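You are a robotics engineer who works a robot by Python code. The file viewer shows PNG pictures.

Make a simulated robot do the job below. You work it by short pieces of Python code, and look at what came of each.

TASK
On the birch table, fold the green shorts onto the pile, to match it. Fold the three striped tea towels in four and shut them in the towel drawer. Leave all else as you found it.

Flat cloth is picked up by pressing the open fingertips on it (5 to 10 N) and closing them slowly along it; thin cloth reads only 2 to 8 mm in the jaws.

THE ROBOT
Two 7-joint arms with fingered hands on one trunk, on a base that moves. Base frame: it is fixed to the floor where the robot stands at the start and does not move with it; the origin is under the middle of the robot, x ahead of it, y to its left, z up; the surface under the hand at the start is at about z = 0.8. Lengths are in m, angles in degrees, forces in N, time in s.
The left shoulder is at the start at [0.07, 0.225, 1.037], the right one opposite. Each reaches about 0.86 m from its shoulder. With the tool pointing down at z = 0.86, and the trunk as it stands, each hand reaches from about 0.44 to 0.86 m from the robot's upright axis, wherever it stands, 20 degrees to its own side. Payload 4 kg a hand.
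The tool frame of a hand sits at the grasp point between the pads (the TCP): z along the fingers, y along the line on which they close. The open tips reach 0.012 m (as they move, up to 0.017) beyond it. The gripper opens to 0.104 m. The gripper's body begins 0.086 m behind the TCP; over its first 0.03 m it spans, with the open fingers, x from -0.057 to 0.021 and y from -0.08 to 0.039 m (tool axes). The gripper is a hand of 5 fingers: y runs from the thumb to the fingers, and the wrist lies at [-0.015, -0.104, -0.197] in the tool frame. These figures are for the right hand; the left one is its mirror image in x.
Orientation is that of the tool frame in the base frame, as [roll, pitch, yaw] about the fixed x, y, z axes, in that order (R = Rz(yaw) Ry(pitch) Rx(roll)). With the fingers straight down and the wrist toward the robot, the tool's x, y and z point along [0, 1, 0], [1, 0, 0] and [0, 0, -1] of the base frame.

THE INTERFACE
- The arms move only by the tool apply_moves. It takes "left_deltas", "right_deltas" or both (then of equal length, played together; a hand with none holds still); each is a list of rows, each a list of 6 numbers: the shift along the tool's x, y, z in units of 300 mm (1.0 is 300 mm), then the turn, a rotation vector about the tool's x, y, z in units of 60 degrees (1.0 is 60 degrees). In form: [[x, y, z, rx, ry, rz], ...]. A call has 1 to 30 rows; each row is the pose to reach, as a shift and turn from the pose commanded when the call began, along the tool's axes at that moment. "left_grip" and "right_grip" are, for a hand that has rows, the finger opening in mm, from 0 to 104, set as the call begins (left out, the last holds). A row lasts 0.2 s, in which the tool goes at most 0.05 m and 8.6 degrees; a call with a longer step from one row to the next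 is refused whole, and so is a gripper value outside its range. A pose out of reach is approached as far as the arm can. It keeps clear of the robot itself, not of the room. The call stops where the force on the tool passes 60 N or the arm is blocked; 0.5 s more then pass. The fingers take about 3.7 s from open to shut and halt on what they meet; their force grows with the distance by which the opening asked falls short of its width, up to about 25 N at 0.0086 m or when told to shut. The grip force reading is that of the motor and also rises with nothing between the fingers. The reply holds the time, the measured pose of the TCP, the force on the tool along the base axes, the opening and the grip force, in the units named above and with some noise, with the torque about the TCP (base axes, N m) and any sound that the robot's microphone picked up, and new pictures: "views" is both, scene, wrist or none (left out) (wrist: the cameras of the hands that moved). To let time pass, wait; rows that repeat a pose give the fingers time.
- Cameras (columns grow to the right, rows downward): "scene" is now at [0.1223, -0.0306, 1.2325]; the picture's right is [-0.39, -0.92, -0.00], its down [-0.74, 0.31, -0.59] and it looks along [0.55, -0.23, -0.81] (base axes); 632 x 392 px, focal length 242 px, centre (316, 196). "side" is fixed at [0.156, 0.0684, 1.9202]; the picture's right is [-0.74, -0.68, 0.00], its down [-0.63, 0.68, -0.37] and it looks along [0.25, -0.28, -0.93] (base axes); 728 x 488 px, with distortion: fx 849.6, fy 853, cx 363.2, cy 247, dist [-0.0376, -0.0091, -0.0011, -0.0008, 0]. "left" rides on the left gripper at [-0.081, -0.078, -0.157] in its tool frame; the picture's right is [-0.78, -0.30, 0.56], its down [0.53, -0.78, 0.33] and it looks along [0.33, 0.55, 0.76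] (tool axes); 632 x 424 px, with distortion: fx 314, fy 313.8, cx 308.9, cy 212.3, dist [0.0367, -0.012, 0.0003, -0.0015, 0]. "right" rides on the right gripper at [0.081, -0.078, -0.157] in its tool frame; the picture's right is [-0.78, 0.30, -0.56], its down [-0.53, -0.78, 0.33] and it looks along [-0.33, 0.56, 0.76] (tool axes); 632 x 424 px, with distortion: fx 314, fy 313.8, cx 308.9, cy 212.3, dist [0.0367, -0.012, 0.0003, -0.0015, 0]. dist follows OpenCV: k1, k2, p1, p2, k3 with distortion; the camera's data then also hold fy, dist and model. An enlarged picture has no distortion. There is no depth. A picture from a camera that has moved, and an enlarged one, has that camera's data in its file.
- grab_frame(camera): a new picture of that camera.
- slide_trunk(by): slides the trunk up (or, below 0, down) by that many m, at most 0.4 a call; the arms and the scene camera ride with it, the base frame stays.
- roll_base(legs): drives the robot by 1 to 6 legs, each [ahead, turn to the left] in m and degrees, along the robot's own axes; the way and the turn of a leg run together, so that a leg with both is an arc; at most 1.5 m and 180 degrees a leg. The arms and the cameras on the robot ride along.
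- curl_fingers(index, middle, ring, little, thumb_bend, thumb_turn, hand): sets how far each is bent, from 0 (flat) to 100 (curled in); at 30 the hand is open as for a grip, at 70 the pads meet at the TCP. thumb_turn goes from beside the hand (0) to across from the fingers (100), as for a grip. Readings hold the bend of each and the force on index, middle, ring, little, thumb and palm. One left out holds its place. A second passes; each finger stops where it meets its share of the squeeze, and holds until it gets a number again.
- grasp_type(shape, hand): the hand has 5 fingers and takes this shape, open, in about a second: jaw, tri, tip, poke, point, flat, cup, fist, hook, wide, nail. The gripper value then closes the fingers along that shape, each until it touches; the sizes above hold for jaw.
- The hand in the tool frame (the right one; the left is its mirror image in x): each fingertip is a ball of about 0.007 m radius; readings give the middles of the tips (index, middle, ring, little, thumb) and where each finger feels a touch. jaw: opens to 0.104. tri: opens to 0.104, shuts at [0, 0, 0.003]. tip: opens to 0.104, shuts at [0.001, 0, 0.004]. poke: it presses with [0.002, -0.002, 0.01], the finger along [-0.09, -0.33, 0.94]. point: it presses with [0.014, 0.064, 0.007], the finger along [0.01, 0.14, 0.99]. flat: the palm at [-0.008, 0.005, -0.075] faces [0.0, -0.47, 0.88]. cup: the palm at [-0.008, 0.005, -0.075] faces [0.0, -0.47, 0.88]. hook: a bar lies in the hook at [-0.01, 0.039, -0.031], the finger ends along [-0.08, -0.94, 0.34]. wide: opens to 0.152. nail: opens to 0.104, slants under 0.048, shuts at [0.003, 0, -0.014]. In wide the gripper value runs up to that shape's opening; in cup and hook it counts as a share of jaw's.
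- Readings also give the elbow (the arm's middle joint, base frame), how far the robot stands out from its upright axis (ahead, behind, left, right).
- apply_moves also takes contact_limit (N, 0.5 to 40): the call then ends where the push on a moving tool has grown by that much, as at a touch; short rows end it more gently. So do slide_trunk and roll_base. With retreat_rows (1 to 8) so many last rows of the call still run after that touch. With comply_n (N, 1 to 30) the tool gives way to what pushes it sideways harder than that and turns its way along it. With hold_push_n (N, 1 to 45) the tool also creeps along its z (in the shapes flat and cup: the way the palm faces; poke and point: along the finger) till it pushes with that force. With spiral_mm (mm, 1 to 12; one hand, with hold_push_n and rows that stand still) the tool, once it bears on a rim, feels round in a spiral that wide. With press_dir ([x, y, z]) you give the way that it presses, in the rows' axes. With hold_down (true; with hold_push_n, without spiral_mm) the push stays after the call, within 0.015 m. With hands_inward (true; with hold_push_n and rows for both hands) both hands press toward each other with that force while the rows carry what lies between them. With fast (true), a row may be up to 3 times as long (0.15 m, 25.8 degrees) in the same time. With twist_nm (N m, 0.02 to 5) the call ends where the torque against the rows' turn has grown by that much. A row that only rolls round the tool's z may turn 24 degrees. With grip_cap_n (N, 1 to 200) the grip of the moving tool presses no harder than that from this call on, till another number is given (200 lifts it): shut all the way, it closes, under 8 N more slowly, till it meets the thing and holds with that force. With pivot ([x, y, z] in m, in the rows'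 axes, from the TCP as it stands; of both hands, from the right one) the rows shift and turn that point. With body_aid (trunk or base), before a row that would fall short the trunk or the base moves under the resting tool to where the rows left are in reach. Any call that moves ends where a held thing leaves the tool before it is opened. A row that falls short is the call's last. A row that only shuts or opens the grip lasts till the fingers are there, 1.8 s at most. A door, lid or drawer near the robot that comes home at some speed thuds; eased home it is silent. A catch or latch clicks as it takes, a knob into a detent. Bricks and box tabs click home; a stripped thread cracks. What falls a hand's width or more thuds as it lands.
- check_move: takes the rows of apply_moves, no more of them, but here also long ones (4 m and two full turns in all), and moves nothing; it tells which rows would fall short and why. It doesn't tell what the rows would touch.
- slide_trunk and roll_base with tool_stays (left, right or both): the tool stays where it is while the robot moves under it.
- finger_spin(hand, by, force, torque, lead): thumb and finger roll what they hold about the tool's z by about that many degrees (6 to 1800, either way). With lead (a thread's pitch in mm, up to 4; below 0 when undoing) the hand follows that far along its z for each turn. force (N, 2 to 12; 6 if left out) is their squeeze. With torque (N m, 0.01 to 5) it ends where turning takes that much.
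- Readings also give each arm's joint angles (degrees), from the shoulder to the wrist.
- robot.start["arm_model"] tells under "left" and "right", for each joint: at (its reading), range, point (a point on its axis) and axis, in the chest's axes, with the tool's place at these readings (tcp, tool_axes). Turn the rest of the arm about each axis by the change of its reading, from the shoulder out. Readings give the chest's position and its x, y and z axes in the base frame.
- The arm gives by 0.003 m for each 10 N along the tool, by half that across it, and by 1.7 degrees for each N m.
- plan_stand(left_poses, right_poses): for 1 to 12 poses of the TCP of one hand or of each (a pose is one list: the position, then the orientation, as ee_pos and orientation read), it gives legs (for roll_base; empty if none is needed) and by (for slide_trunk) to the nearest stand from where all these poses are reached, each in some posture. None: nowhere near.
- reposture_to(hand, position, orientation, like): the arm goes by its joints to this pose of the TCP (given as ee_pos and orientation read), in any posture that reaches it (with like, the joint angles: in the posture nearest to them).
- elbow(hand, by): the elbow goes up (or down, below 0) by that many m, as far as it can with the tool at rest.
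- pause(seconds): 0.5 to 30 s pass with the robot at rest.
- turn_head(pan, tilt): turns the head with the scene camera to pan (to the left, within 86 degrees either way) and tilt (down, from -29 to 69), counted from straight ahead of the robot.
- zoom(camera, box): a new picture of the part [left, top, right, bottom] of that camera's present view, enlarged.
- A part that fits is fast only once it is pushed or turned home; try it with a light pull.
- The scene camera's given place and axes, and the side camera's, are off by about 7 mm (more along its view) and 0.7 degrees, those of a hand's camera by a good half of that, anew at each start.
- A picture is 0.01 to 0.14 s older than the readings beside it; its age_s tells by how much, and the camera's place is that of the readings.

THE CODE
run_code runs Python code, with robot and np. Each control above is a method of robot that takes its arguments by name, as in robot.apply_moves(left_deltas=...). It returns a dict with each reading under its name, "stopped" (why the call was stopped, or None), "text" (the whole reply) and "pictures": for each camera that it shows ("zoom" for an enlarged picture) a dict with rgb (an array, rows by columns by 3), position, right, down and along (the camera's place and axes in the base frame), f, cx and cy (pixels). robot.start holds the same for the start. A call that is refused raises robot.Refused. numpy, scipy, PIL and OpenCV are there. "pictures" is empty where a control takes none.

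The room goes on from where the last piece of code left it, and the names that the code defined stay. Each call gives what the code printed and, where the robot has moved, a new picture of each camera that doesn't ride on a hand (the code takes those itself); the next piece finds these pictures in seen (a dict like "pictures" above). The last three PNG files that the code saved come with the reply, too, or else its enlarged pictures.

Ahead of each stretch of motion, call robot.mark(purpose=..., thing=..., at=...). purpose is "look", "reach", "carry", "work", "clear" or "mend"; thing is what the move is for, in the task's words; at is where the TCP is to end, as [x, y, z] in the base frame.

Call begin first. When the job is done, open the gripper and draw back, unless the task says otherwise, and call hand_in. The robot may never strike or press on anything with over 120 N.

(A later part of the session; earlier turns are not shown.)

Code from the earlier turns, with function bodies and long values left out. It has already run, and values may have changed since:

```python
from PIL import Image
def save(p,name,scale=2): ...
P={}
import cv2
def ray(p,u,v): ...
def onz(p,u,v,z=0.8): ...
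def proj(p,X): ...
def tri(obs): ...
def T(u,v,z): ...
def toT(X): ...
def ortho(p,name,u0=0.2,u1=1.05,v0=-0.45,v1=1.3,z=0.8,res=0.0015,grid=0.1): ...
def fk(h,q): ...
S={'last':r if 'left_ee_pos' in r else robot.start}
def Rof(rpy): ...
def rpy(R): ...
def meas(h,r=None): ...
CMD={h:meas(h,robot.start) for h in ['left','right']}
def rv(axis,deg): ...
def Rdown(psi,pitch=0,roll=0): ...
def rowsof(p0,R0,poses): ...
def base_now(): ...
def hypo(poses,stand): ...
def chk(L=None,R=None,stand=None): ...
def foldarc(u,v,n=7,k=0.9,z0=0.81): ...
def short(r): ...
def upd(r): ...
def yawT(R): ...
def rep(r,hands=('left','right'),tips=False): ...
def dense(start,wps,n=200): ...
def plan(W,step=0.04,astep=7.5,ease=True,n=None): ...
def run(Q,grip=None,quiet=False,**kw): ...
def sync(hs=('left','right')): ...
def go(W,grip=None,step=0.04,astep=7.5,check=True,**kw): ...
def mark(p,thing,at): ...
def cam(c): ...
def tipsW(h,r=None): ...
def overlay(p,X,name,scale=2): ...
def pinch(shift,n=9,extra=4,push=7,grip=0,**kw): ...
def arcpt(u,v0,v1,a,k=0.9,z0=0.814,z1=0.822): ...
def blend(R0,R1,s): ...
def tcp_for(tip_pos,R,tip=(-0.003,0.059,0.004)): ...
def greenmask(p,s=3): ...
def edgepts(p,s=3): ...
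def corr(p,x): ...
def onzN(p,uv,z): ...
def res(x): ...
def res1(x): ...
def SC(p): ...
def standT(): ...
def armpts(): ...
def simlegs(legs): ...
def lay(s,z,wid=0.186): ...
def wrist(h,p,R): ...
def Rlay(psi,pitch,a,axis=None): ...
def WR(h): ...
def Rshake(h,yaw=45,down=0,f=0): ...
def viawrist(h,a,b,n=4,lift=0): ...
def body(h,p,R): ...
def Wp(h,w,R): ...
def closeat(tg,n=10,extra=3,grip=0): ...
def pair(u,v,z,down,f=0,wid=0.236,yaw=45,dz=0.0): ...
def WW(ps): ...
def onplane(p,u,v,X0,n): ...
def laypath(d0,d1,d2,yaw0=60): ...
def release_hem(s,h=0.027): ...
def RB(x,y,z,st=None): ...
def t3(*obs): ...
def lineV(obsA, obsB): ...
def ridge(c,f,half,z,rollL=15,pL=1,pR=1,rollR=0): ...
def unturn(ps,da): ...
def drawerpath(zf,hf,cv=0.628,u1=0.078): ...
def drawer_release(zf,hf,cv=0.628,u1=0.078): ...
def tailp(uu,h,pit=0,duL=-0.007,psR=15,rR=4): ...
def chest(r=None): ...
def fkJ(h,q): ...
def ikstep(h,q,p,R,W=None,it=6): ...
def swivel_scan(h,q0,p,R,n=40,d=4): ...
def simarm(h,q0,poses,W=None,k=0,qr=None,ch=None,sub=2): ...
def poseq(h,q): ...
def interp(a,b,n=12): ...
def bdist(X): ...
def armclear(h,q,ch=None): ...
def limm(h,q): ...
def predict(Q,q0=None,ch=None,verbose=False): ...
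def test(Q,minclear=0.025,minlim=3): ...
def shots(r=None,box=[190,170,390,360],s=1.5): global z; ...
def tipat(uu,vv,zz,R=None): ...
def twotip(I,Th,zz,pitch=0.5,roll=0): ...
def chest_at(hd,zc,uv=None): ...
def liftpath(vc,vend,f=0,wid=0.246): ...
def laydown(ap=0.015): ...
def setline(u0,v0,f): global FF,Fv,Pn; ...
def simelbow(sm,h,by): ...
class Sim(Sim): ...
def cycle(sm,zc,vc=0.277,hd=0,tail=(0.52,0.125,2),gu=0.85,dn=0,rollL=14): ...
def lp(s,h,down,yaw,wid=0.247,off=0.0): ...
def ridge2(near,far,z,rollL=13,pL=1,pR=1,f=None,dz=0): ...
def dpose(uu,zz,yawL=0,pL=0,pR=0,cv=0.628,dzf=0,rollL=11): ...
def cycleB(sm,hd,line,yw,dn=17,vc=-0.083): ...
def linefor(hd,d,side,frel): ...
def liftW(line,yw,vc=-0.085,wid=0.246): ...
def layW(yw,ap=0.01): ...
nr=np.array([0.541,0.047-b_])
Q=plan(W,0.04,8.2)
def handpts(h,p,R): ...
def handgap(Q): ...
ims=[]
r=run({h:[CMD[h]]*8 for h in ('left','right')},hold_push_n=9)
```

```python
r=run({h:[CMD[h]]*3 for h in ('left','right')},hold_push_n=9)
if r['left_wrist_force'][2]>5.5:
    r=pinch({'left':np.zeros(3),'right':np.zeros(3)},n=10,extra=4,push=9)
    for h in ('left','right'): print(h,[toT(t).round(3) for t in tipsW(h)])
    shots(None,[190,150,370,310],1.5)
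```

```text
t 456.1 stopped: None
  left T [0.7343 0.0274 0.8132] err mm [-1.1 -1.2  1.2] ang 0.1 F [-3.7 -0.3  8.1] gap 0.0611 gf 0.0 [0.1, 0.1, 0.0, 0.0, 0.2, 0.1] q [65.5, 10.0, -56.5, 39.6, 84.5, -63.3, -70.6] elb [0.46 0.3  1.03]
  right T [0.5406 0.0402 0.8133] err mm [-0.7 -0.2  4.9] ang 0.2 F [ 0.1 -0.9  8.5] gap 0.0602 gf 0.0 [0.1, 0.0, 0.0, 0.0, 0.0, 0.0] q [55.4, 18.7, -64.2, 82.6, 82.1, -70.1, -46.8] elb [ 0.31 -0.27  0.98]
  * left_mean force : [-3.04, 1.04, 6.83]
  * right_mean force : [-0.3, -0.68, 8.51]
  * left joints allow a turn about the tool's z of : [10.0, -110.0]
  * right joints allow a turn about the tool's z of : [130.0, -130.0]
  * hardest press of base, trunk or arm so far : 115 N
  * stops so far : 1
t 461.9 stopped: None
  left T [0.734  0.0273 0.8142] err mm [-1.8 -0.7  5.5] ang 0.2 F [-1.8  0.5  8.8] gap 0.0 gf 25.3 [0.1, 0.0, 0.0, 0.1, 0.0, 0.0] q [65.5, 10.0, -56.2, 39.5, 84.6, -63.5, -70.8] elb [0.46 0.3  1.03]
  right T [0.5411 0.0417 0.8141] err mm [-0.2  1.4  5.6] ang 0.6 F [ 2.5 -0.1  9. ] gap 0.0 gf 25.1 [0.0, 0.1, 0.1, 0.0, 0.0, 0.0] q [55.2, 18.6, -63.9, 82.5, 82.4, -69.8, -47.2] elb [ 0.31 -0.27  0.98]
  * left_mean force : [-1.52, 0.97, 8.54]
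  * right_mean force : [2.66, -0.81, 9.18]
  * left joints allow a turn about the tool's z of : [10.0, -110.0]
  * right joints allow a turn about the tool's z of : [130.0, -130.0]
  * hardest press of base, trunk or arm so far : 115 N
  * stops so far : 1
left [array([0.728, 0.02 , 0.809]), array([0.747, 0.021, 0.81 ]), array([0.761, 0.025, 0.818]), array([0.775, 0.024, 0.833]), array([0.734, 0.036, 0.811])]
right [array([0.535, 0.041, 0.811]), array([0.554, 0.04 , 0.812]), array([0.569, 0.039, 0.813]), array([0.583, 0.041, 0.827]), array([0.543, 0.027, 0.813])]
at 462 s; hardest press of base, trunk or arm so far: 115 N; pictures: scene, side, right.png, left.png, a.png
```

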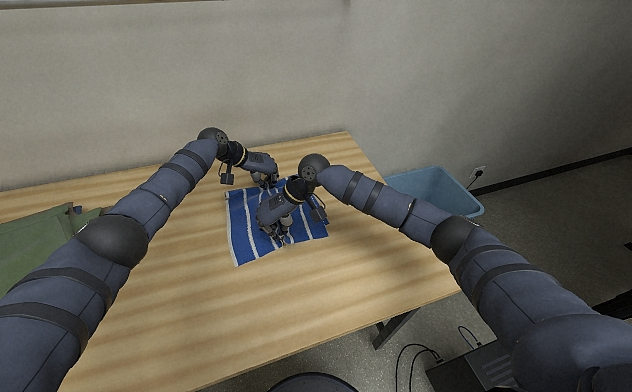

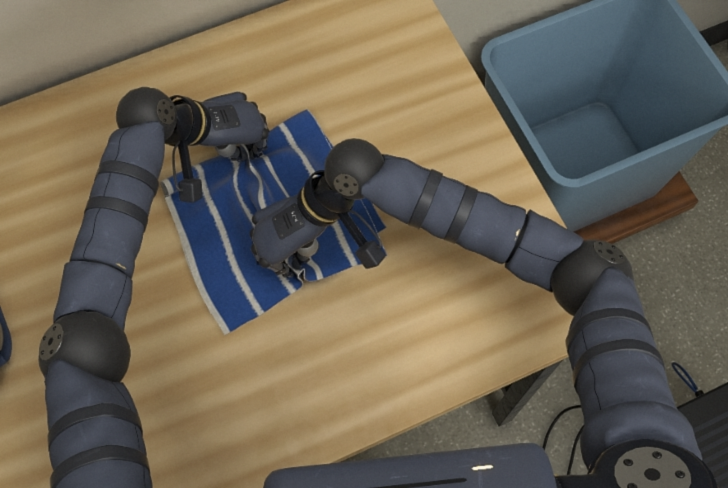

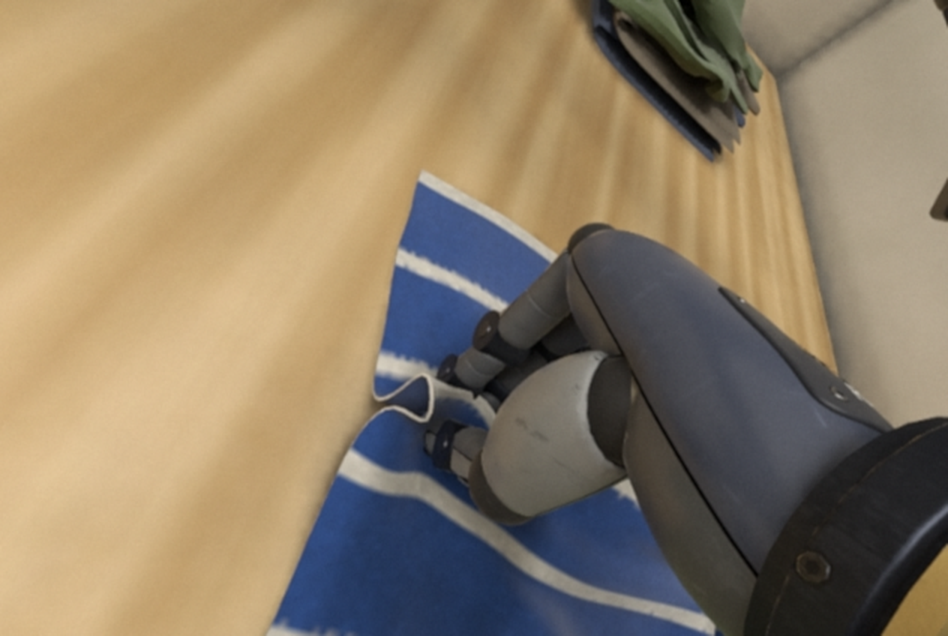

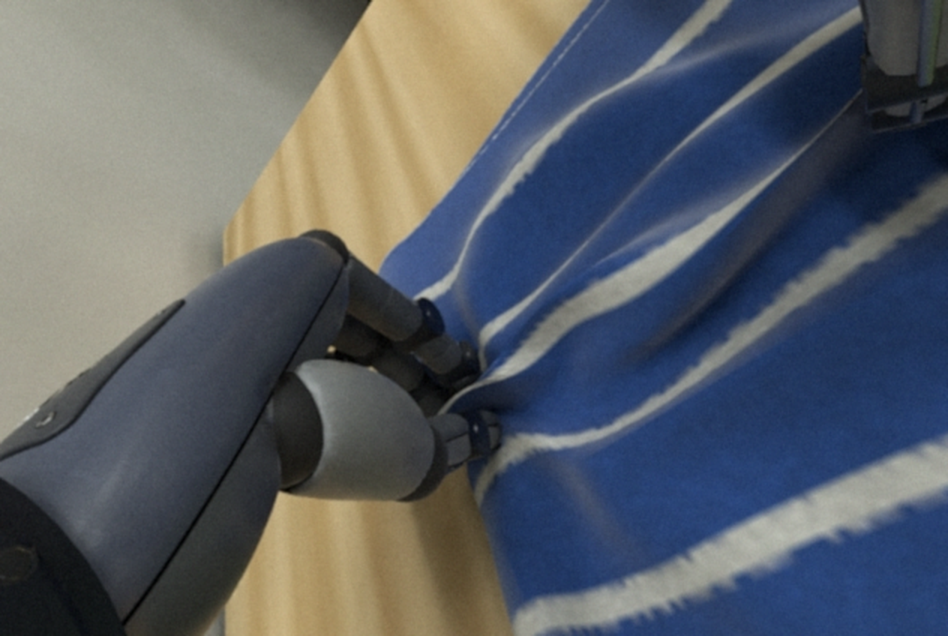

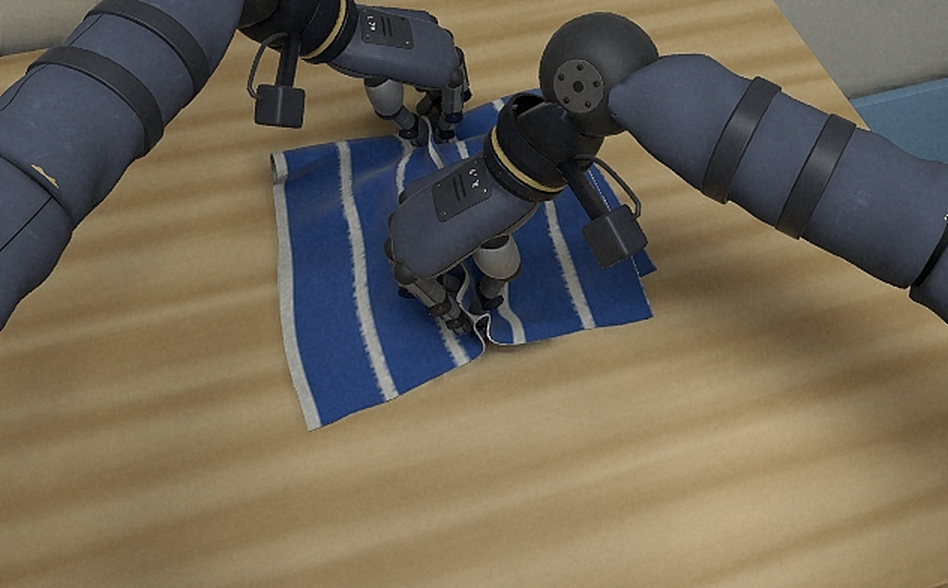

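```python
mark('carry','blue striped tea towel',T(0.2,0.53,1.05))
nr2=np.array([0.540,0.040]); fr2=np.array([0.735,0.028])
r=go(WW([ridge2(nr2,fr2,0.865,9)]),step=0.012,views='wrist')
P['l']=r['pictures']['left'];P['r']=r['pictures']['right']; save(P['r'],'right.png',1.5); save(P['l'],'left.png',1.5)
z=robot.zoom(camera='scene',box=[210,170,350,280])['pictures']['zoom']; save(z,'a.png',1.5)
```

```text
t 463.9 stopped: None
  left T [0.7352 0.0273 0.8656] err mm [ 0.2 -0.7  0.6] ang 0.5 F [-1.   0.5 -1.4] gap 0.0 gf 25.0 [0.1, 0.0, 0.0, 0.1, 0.1, 0.1] q [68.9, 11.9, -55.6, 45.0, 83.5, -68.3, -64.5] elb [0.47 0.31 1.05]
  right T [0.5403 0.0393 0.8655] err mm [ 0.3 -0.7  0.5] ang 0.4 F [ 0.3  0.  -1.1] gap 0.0 gf 24.6 [0.1, 0.1, 0.0, 0.1, 0.0, 0.0] q [59.1, 19.4, -61.6, 86.5, 84.4, -74.5, -41.8] elb [ 0.32 -0.27  1.  ]
  * left joints allow a turn about the tool's z of : [10.0, -110.0]
  * right joints allow a turn about the tool's z of : [120.0, -130.0]
  * hardest press of base, trunk or arm so far : 115 N
  * stops so far : 1
at 464 s; hardest press of base, trunk or arm so far: 115 N; pictures: scene, side, right.png, left.png, a.png
```

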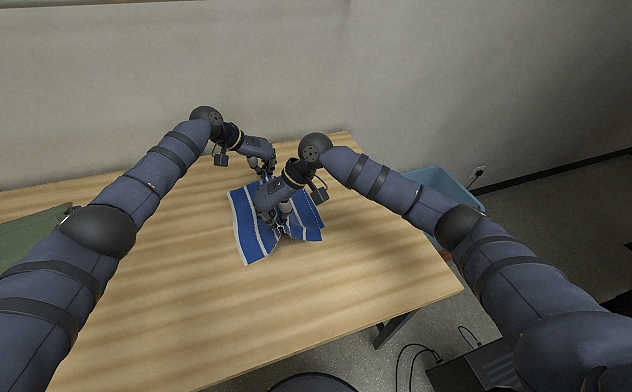

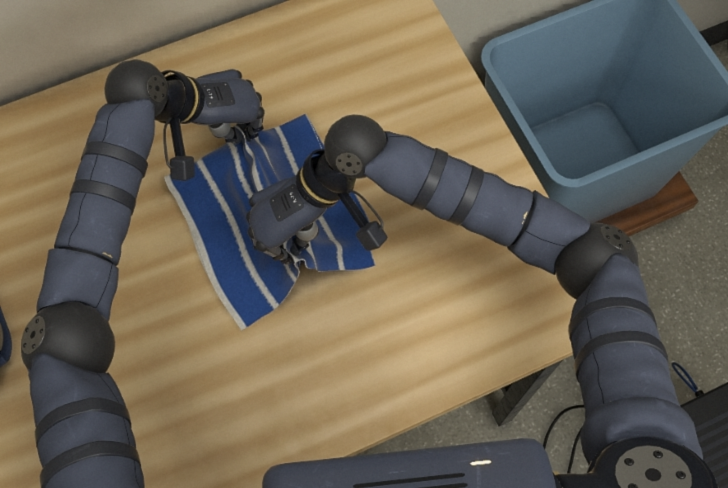

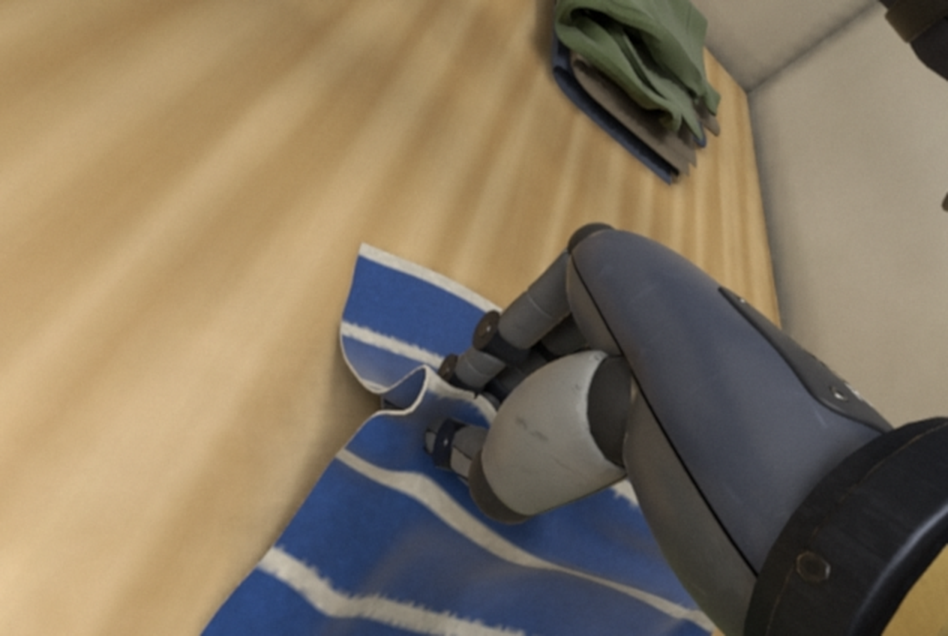

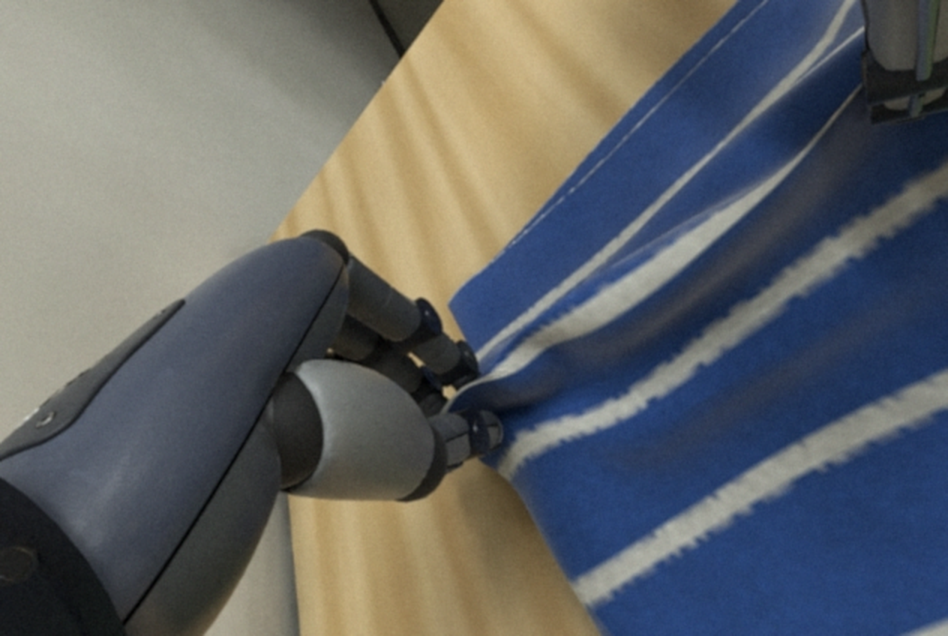

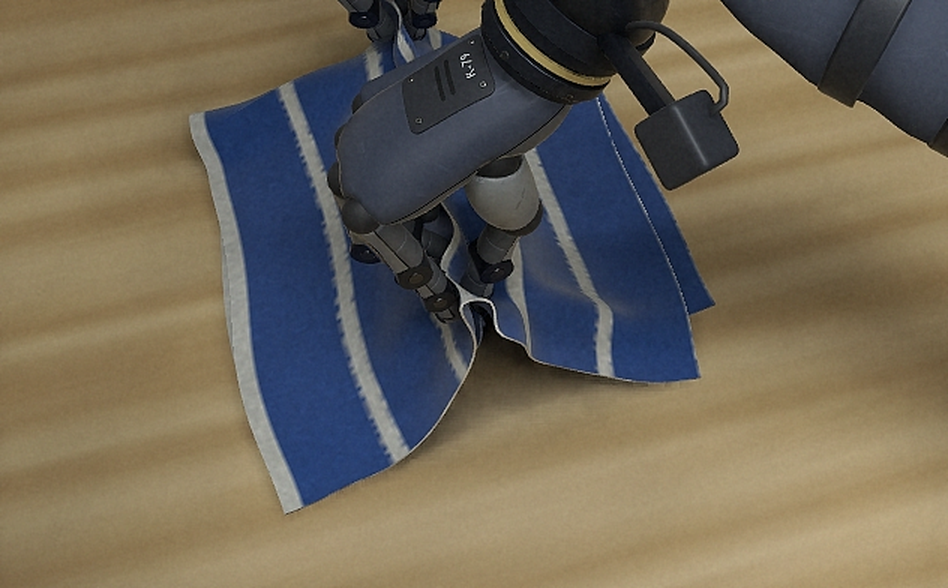

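```python
z=robot.zoom(camera='scene',box=[262,212,322,252])['pictures']['zoom']
im=np.clip((np.asarray(z['rgb'])/255.)**0.6*255,0,255).astype(np.uint8); Image.fromarray(im).resize((948,588)).save('a.png')
z=robot.zoom(camera='right',box=[210,220,330,310])['pictures']['zoom']
im=np.clip((np.asarray(z['rgb'])/255.)**0.7*255,0,255).astype(np.uint8); Image.fromarray(im).resize((948,636)).save('b.png')
z=robot.zoom(camera='side',box=[230,200,390,335])['pictures']['zoom']
im=np.clip((np.asarray(z['rgb'])/255.)**0.7*255,0,255).astype(np.uint8); Image.fromarray(im).save('c.png')
```

```text
at 464 s; hardest press of base, trunk or arm so far: 115 N; pictures: a.png, b.png, c.png
```

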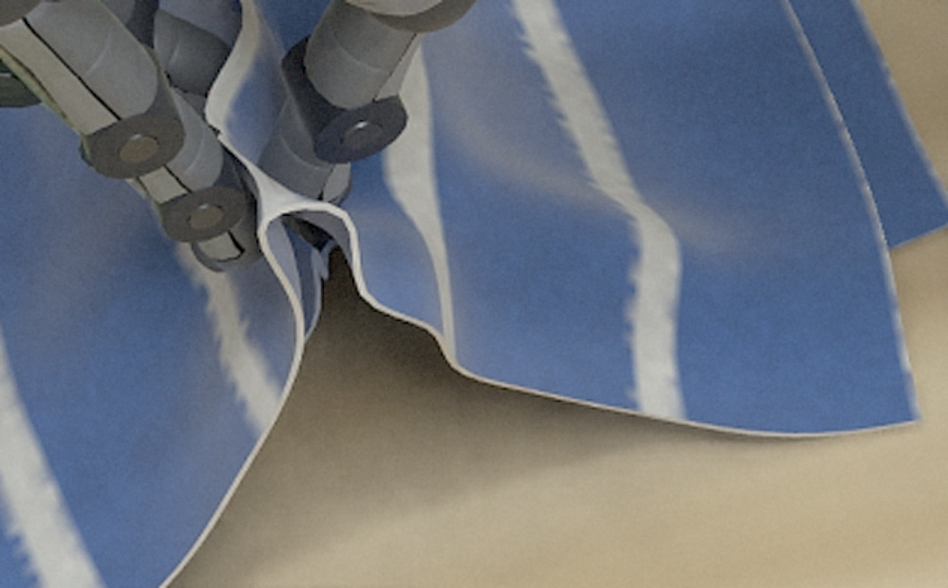

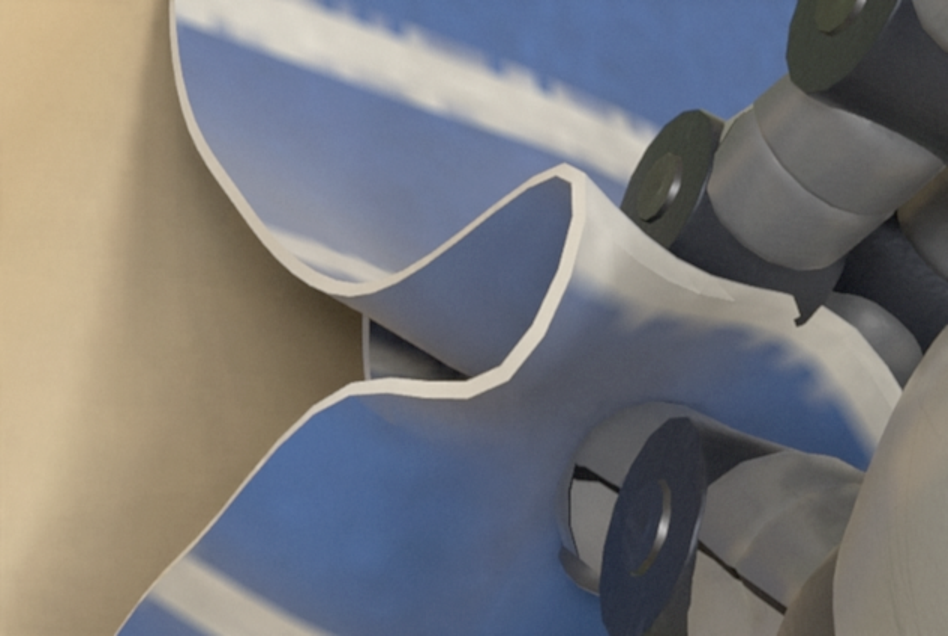

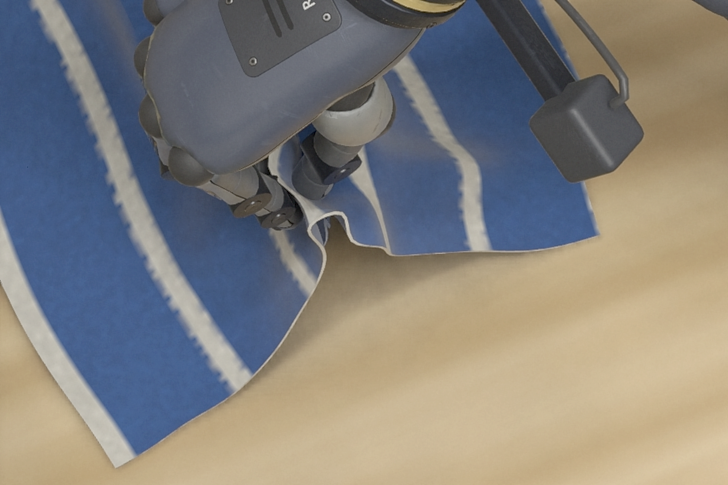

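```python
z=robot.zoom(camera='scene',box=[210,170,350,280])['pictures']['zoom']; zs=SC(z)
for nm,x,y in [('top R',700,378),('low R',715,305),('top L',285,514),('fold L',190,115)]:
    print(nm,toT(onz(zs,x/1.5,y/1.5,0.804)).round(3))
Q=plan(WW([ridge2(nr2-[0.015,0],fr2-[0.015,0],0.95,9),unturn(ridge((0.2,0.625),90,np.linalg.norm(fr2-nr2)/2,1.05,9),76-standT()[2])]),0.03); print(len(Q['left']),test(Q),S['pred'],[toT(Q[h][-1][0]).round(3) for h in Q])
```

```text
top R [ 0.495 -0.066  0.804]
low R [ 0.534 -0.088  0.804]
top L [0.486 0.139 0.804]
fold L [0.758 0.159 0.804]
9 {} {'left': {'clear': (0.123, 'rail', 11), 'row': 3, 'lim': (36.0, 2), 'limrow': 0, 'q': array([ 81.,  15., -56.,  71.,  80., -79., -29.]), 'elb': array([0.483, 0.322, 1.115]), 'minz': np.float64(1.052)}, 'right': {'clear': (0.124, 'table', 14), 'row': 0, 'lim': (22.6, 6), 'limrow': 8, 'q': array([ 72.,  30., -49., 103., 103., -92., -33.]), 'elb': array([ 0.318, -0.33 ,  1.077]), 'minz': np.float64(1.006)}} [array([ 0.665, -0.017,  1.05 ]), array([ 0.47 , -0.027,  1.05 ])]
at 464 s; hardest press of base, trunk or arm so far: 115 N; pictures: scene, side, 763_zoom.png
```

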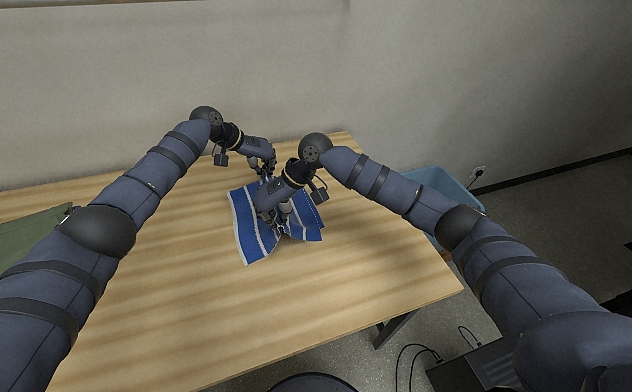

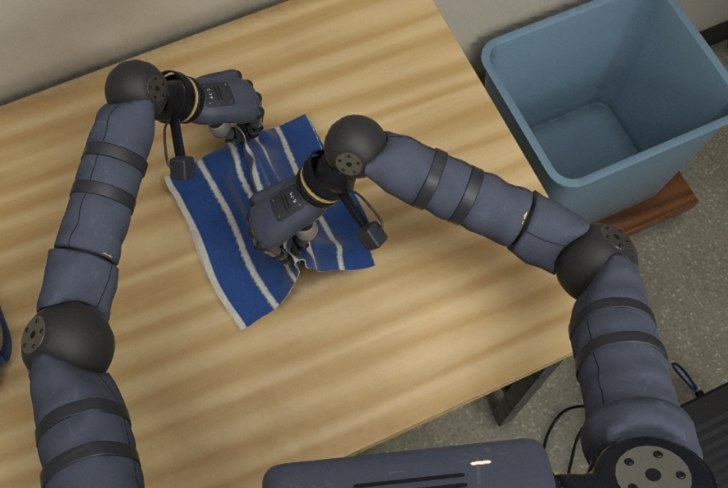

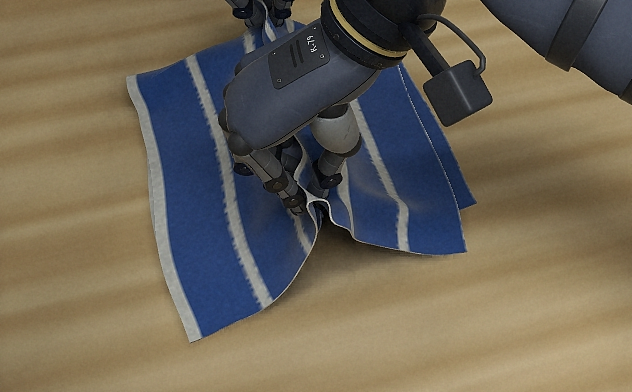

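```python
hf=np.linalg.norm(fr2-nr2)/2
r=run(Q,views='wrist')
P['l']=r['pictures']['left'];P['r']=r['pictures']['right']
im=np.concatenate([P['l']['rgb'],P['r']['rgb']],1); Image.fromarray(im.astype(np.uint8)).save('c.png')
z=robot.zoom(camera='scene',box=[210,60,420,260])['pictures']['zoom']; save(z,'a.png',1.5)
print(simlegs([[0,76-standT()[2]]]))
```

```text
t 466.3 stopped: None
  left T [ 0.6659 -0.0185  1.0513] err mm [ 0.7 -1.7  1.3] ang 0.4 F [ 1.2 -0.1 -0.2] gap 0.0 gf 25.3 [0.0, 0.0, 0.0, 0.0, 0.0, 0.0] q [81.3, 14.6, -55.7, 69.7, 79.9, -79.1, -29.7] elb [0.48 0.32 1.12]
  right T [ 0.4712 -0.0276  1.051 ] err mm [ 1.1 -0.3  1. ] ang 0.5 F [ 0.1  0.6 -1.4] gap 0.0 gf 25.0 [0.1, 0.0, 0.1, 0.1, 0.1, 0.1] q [72.4, 29.7, -49.3, 102.0, 103.4, -92.5, -32.4] elb [ 0.32 -0.33  1.08]
  * left joints allow a turn about the tool's z of : [50.0, -110.0]
  * right joints allow a turn about the tool's z of : [230.0, -140.0]
  * hardest press of base, trunk or arm so far : 115 N
  * stops so far : 1
{'end': array([ 0.042,  0.107, 76.   ]), 'maxv': np.float64(0.787), 'maxu': np.float64(0.747), 'base_maxu': np.float64(0.042), 'base_minv': np.float64(0.107)}
at 467 s; hardest press of base, trunk or arm so far: 115 N; pictures: scene, side, c.png, a.png
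```

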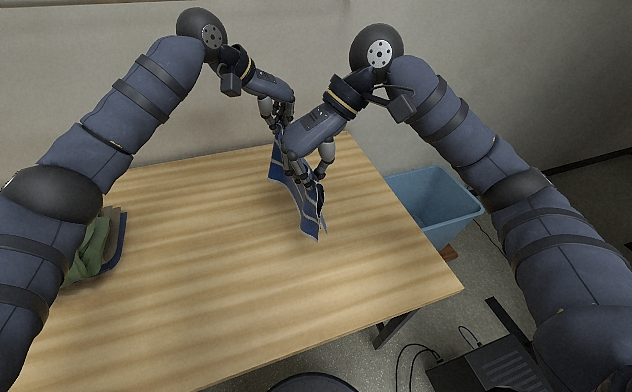

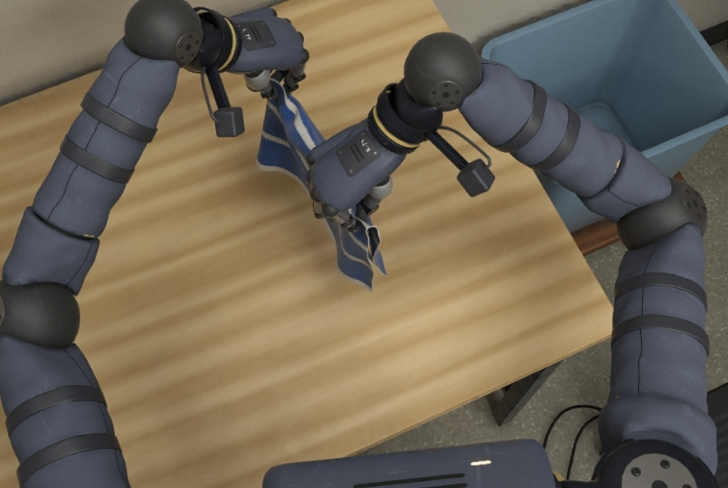

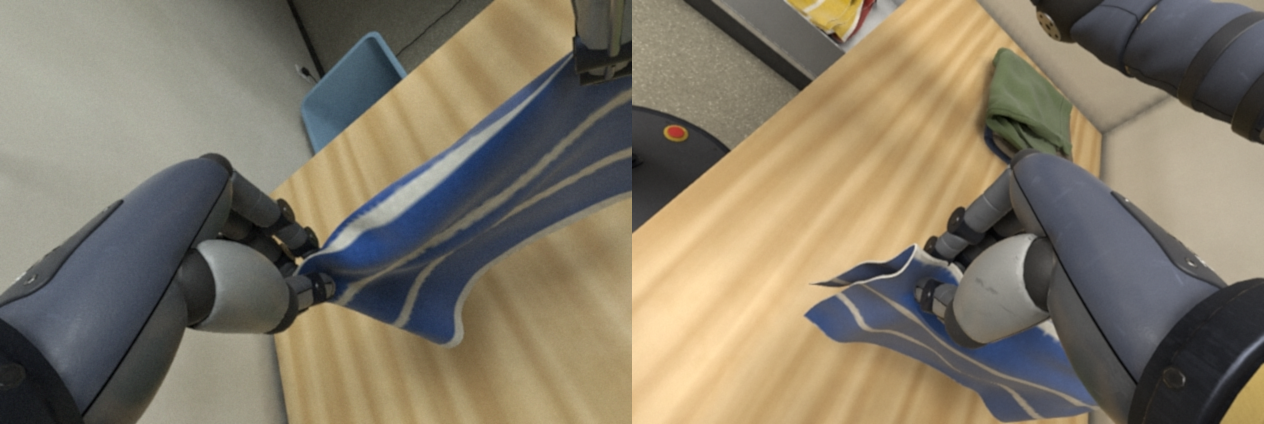

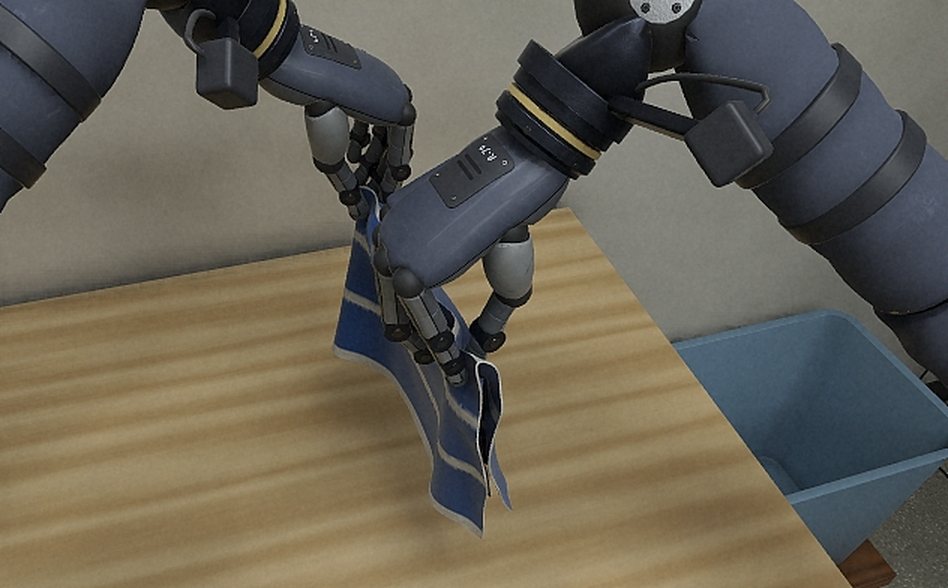

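```python
r=upd(robot.roll_base(legs=[[0,75.5-standT()[2]]])); sync(); rep(r); print(standT())
shots(None,[170,60,420,330],1.5)
```

```text
t 474.8 stopped: None
  left T [0.2191 0.7172 1.0508] err mm [0.9 0.3 0.2] ang 0.0 F [-0.8  0.1 -0.1] gap 0.0 gf 25.1 [0.1, 0.0, 0.0, 0.0, 0.0, 0.1] q [81.3, 14.6, -55.8, 69.8, 79.6, -79.1, -29.2] elb [-0.13  0.56  1.12]
  right T [0.2121 0.5225 1.0502] err mm [ 1.3 -0.7  0. ] ang 0.0 F [-0.2  0.2 -0.8] gap 0.0 gf 25.3 [0.0, 0.1, 0.1, 0.0, 0.0, 0.0] q [72.4, 29.6, -49.3, 101.8, 103.3, -92.6, -32.4] elb [0.5  0.35 1.08]
  * hardest press of base, trunk or arm so far : 115 N
  * stops so far : 1
(np.float64(0.042650678937212395), np.float64(0.10616364531323719), np.float64(74.0))
at 476 s; hardest press of base, trunk or arm so far: 115 N; pictures: scene, side, right.png, left.png, a.png
```

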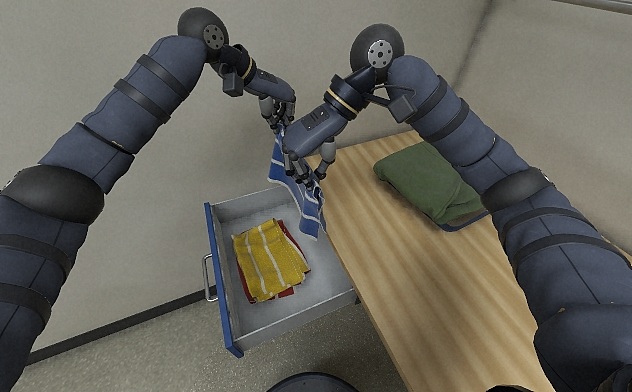

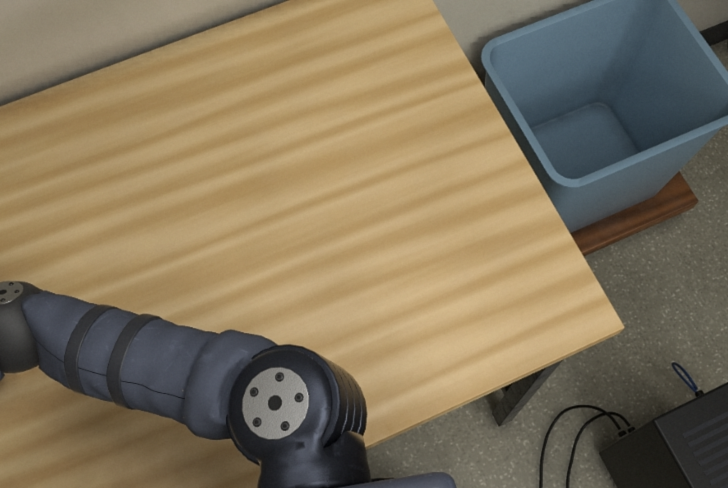

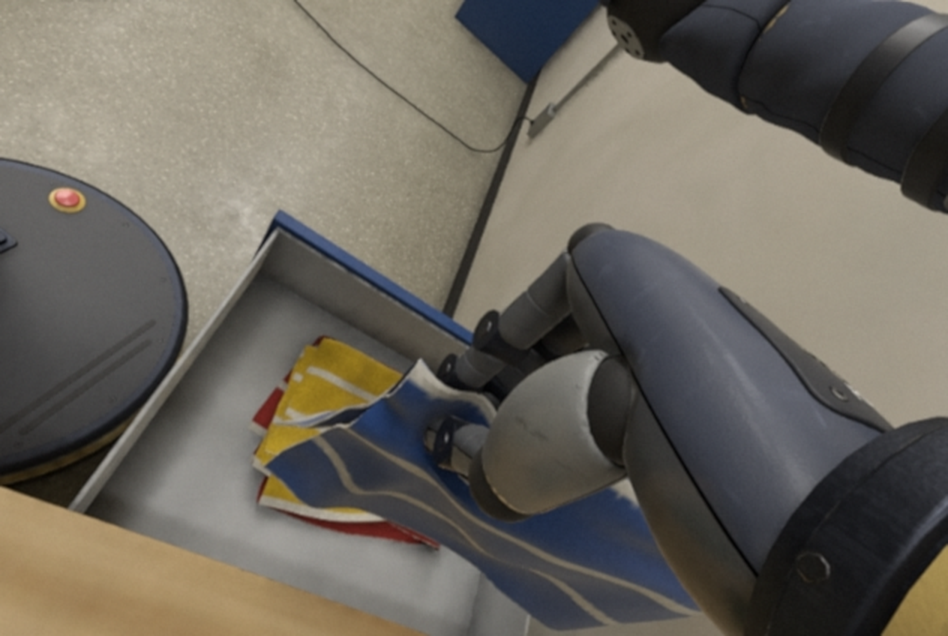

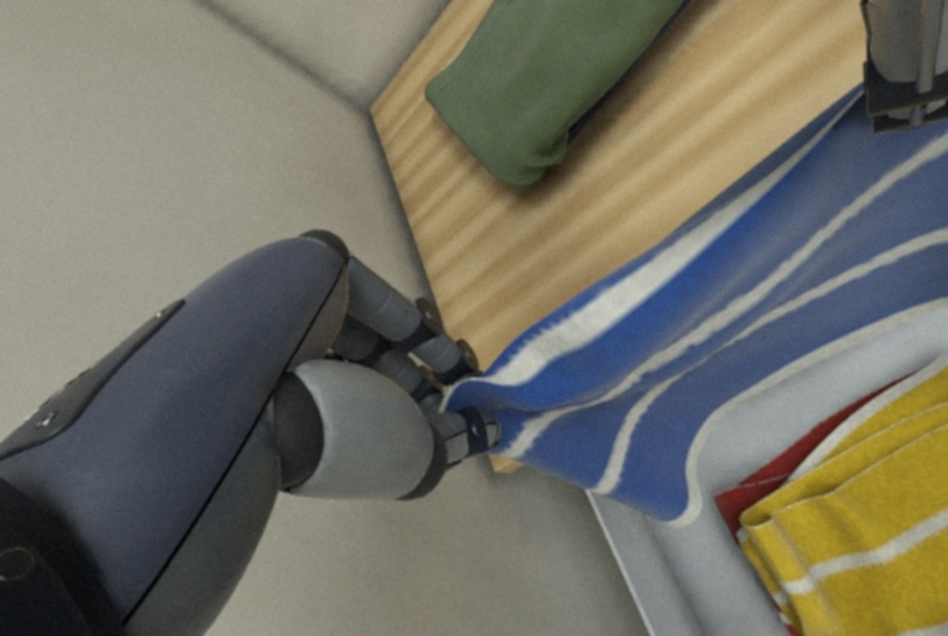

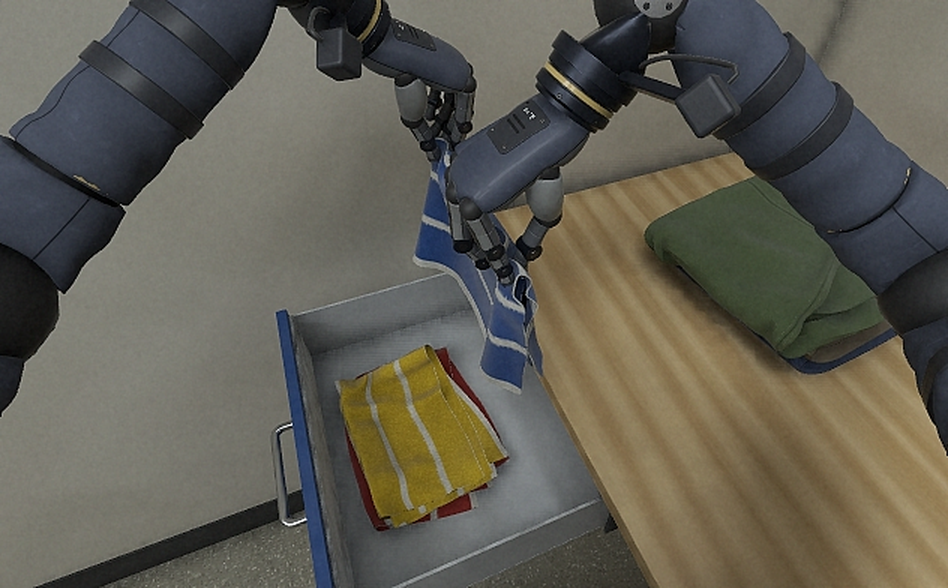

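```python
zs=SC(z)
print('far bottom',t3((zs,1.5,415,262),(P['l'],1.5,683,526)))
print('near bottom left-half',t3((zs,1.5,520,393),(P['r'],1.5,252,466)),t3((zs,1.5,520,393),(P['r'],1.5,296,408)))
print('near bottom right-half',t3((zs,1.5,543,375),(P['r'],1.5,267,468)))
z2=robot.zoom(camera='scene',box=[200,180,350,330])['pictures']['zoom']
ortho(SC(z2),'b.png',-0.04,0.30,0.40,0.84,0.69,0.0005,0.02)
z3=robot.zoom(camera='scene',box=[250,110,350,250])['pictures']['zoom']; save(z3,'a.png',1.5)
z4=robot.zoom(camera='right',box=[150,210,480,424])['pictures']['zoom']; save(z4,'c.png',1.5)
```

```text
far bottom (array([0.1644, 0.7123, 0.9083]), array([0.0012, 0.0012]))
near bottom left-half (array([0.2237, 0.4915, 0.888 ]), array([0.0128, 0.0128])) (array([0.2044, 0.4815, 0.9278]), array([0.0022, 0.0022]))
near bottom right-half (array([0.2361, 0.4869, 0.9273]), array([0.0031, 0.0031]))
at 477 s; hardest press of base, trunk or arm so far: 115 N; pictures: b.png, a.png, c.png
```

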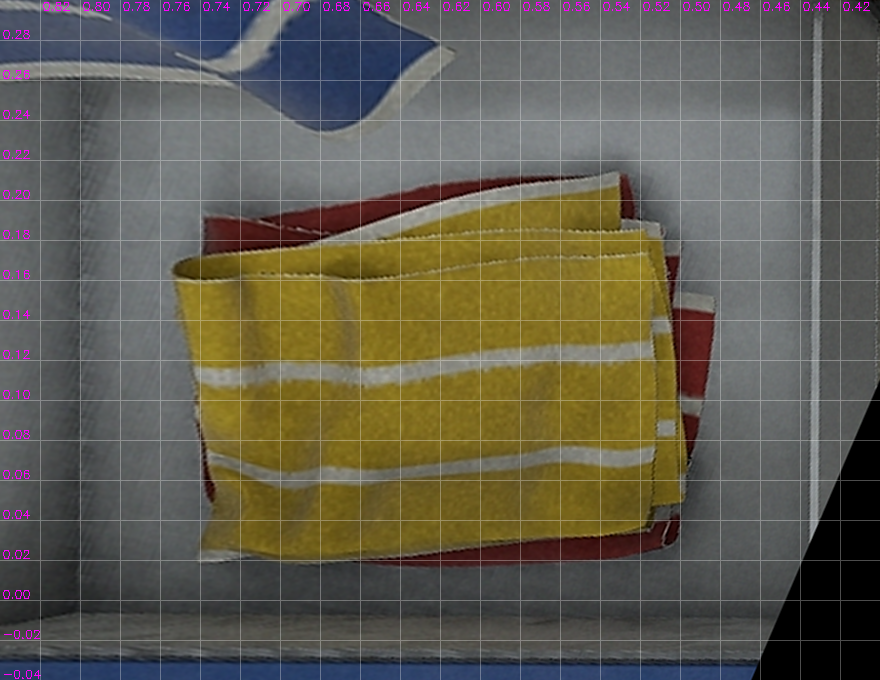

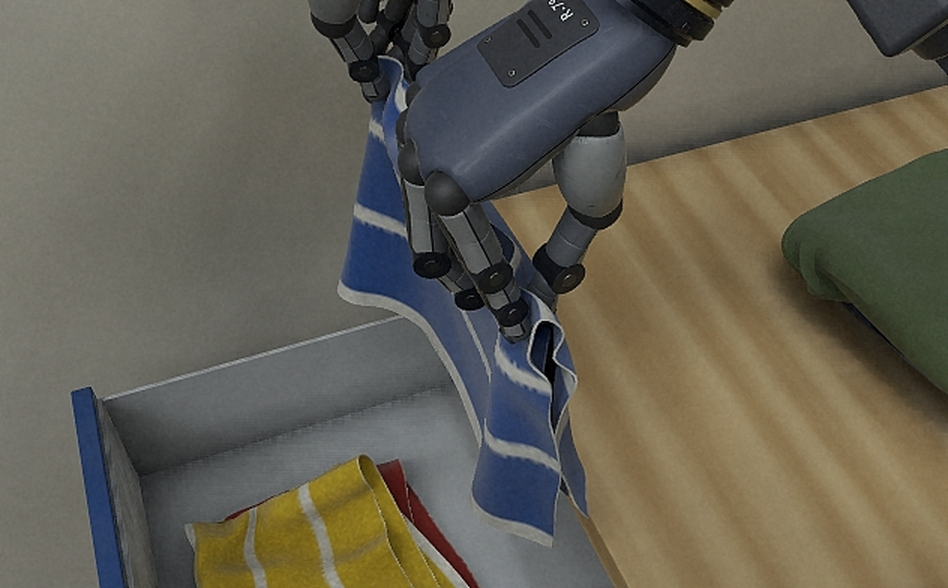

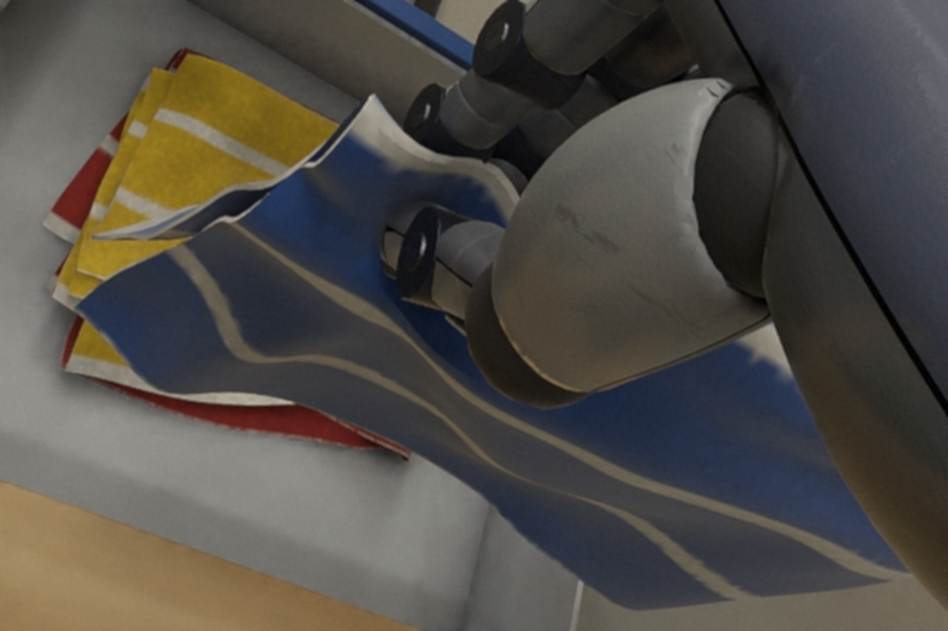

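```python
pl=meas('left')[0]
o,d=ray(z4,630/1.5,608/1.5)
for t in np.arange(0.26,0.48,0.02):
    X=o+t*d; print(toT(X).round(3),round(np.linalg.norm(X-pl),3))
for yl,pL in [(0,0),(-20,12),(-25,18),(0,20)]:
    Q=plan(WW([dpose(0.218,0.895,yl,pL,0,0.625)]),0.03); print(yl,pL,test(Q),S['pred'])
```

```text
[0.27  0.617 1.018] 0.117
[0.268 0.63  1.004] 0.11
[0.267 0.644 0.989] 0.107
[0.265 0.658 0.975] 0.107
[0.263 0.671 0.96 ] 0.111
[0.262 0.685 0.946] 0.118
[0.26  0.699 0.931] 0.128
[0.259 0.712 0.917] 0.14
[0.257 0.726 0.902] 0.154
[0.255 0.74  0.887] 0.169
[0.254 0.753 0.873] 0.185
0 0 {} {'left': {'clear': (0.128, 'wallL', 14), 'row': 3, 'lim': (37.2, 6), 'limrow': 0, 'q': array([ 67.,  17., -61.,  72.,  71., -65., -32.]), 'elb': array([-0.149,  0.544,  1.036]), 'minz': np.float64(1.036)}, 'right': {'clear': (0.105, 'pile', 5), 'row': 6, 'lim': (23.4, 6), 'limrow': 0, 'q': array([ 57.,  33., -56., 101.,  92., -83., -47.]), 'elb': array([0.503, 0.305, 1.006]), 'minz': np.float64(1.006)}}
-20 12 {} {'left': {'clear': (0.098, 'wallL', 11), 'row': 6, 'lim': (37.5, 6), 'limrow': 0, 'q': array([ 63.,  15., -51.,  61.,  91., -69., -68.]), 'elb': array([-0.144,  0.536,  1.018]), 'minz': np.float64(1.018)}, 'right': {'clear': (0.105, 'pile', 5), 'row': 6, 'lim': (23.4, 6), 'limrow': 0, 'q': array([ 57.,  33., -56., 101.,  92., -83., -47.]), 'elb': array([0.503, 0.305, 1.006]), 'minz': np.float64(1.006)}}
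-25 18 {} {'left': {'clear': (0.078, 'wallL', 11), 'row': 6, 'lim': (36.6, 2), 'limrow': 6, 'q': array([ 62.,  14., -47.,  55.,  97., -72., -78.]), 'elb': array([-0.136,  0.534,  1.014]), 'minz': np.float64(1.014)}, 'right': {'clear': (0.105, 'pile', 5), 'row': 6, 'lim': (23.4, 6), 'limrow': 0, 'q': array([ 57.,  33., -56., 101.,  92., -83., -47.]), 'elb': array([0.503, 0.305, 1.006]), 'minz': np.float64(1.006)}}
0 20 {} {'left': {'clear': (0.128, 'wallL', 14), 'row': 3, 'lim': (38.6, 6), 'limrow': 0, 'q': array([ 55.,  23., -51.,  79.,  79., -50., -42.]), 'elb': array([-0.192,  0.517,  0.986]), 'minz': np.float64(0.986)}, 'right': {'clear': (0.105, 'pile', 5), 'row': 6, 'lim': (23.4, 6), 'limrow': 0, 'q': array([ 57.,  33., -56., 101.,  92., -83., -47.]), 'elb': array([0.503, 0.305, 1.006]), 'minz': np.float64(1.006)}}
at 477 s; hardest press of base, trunk or arm so far: 115 N; pictures: scene, side
```

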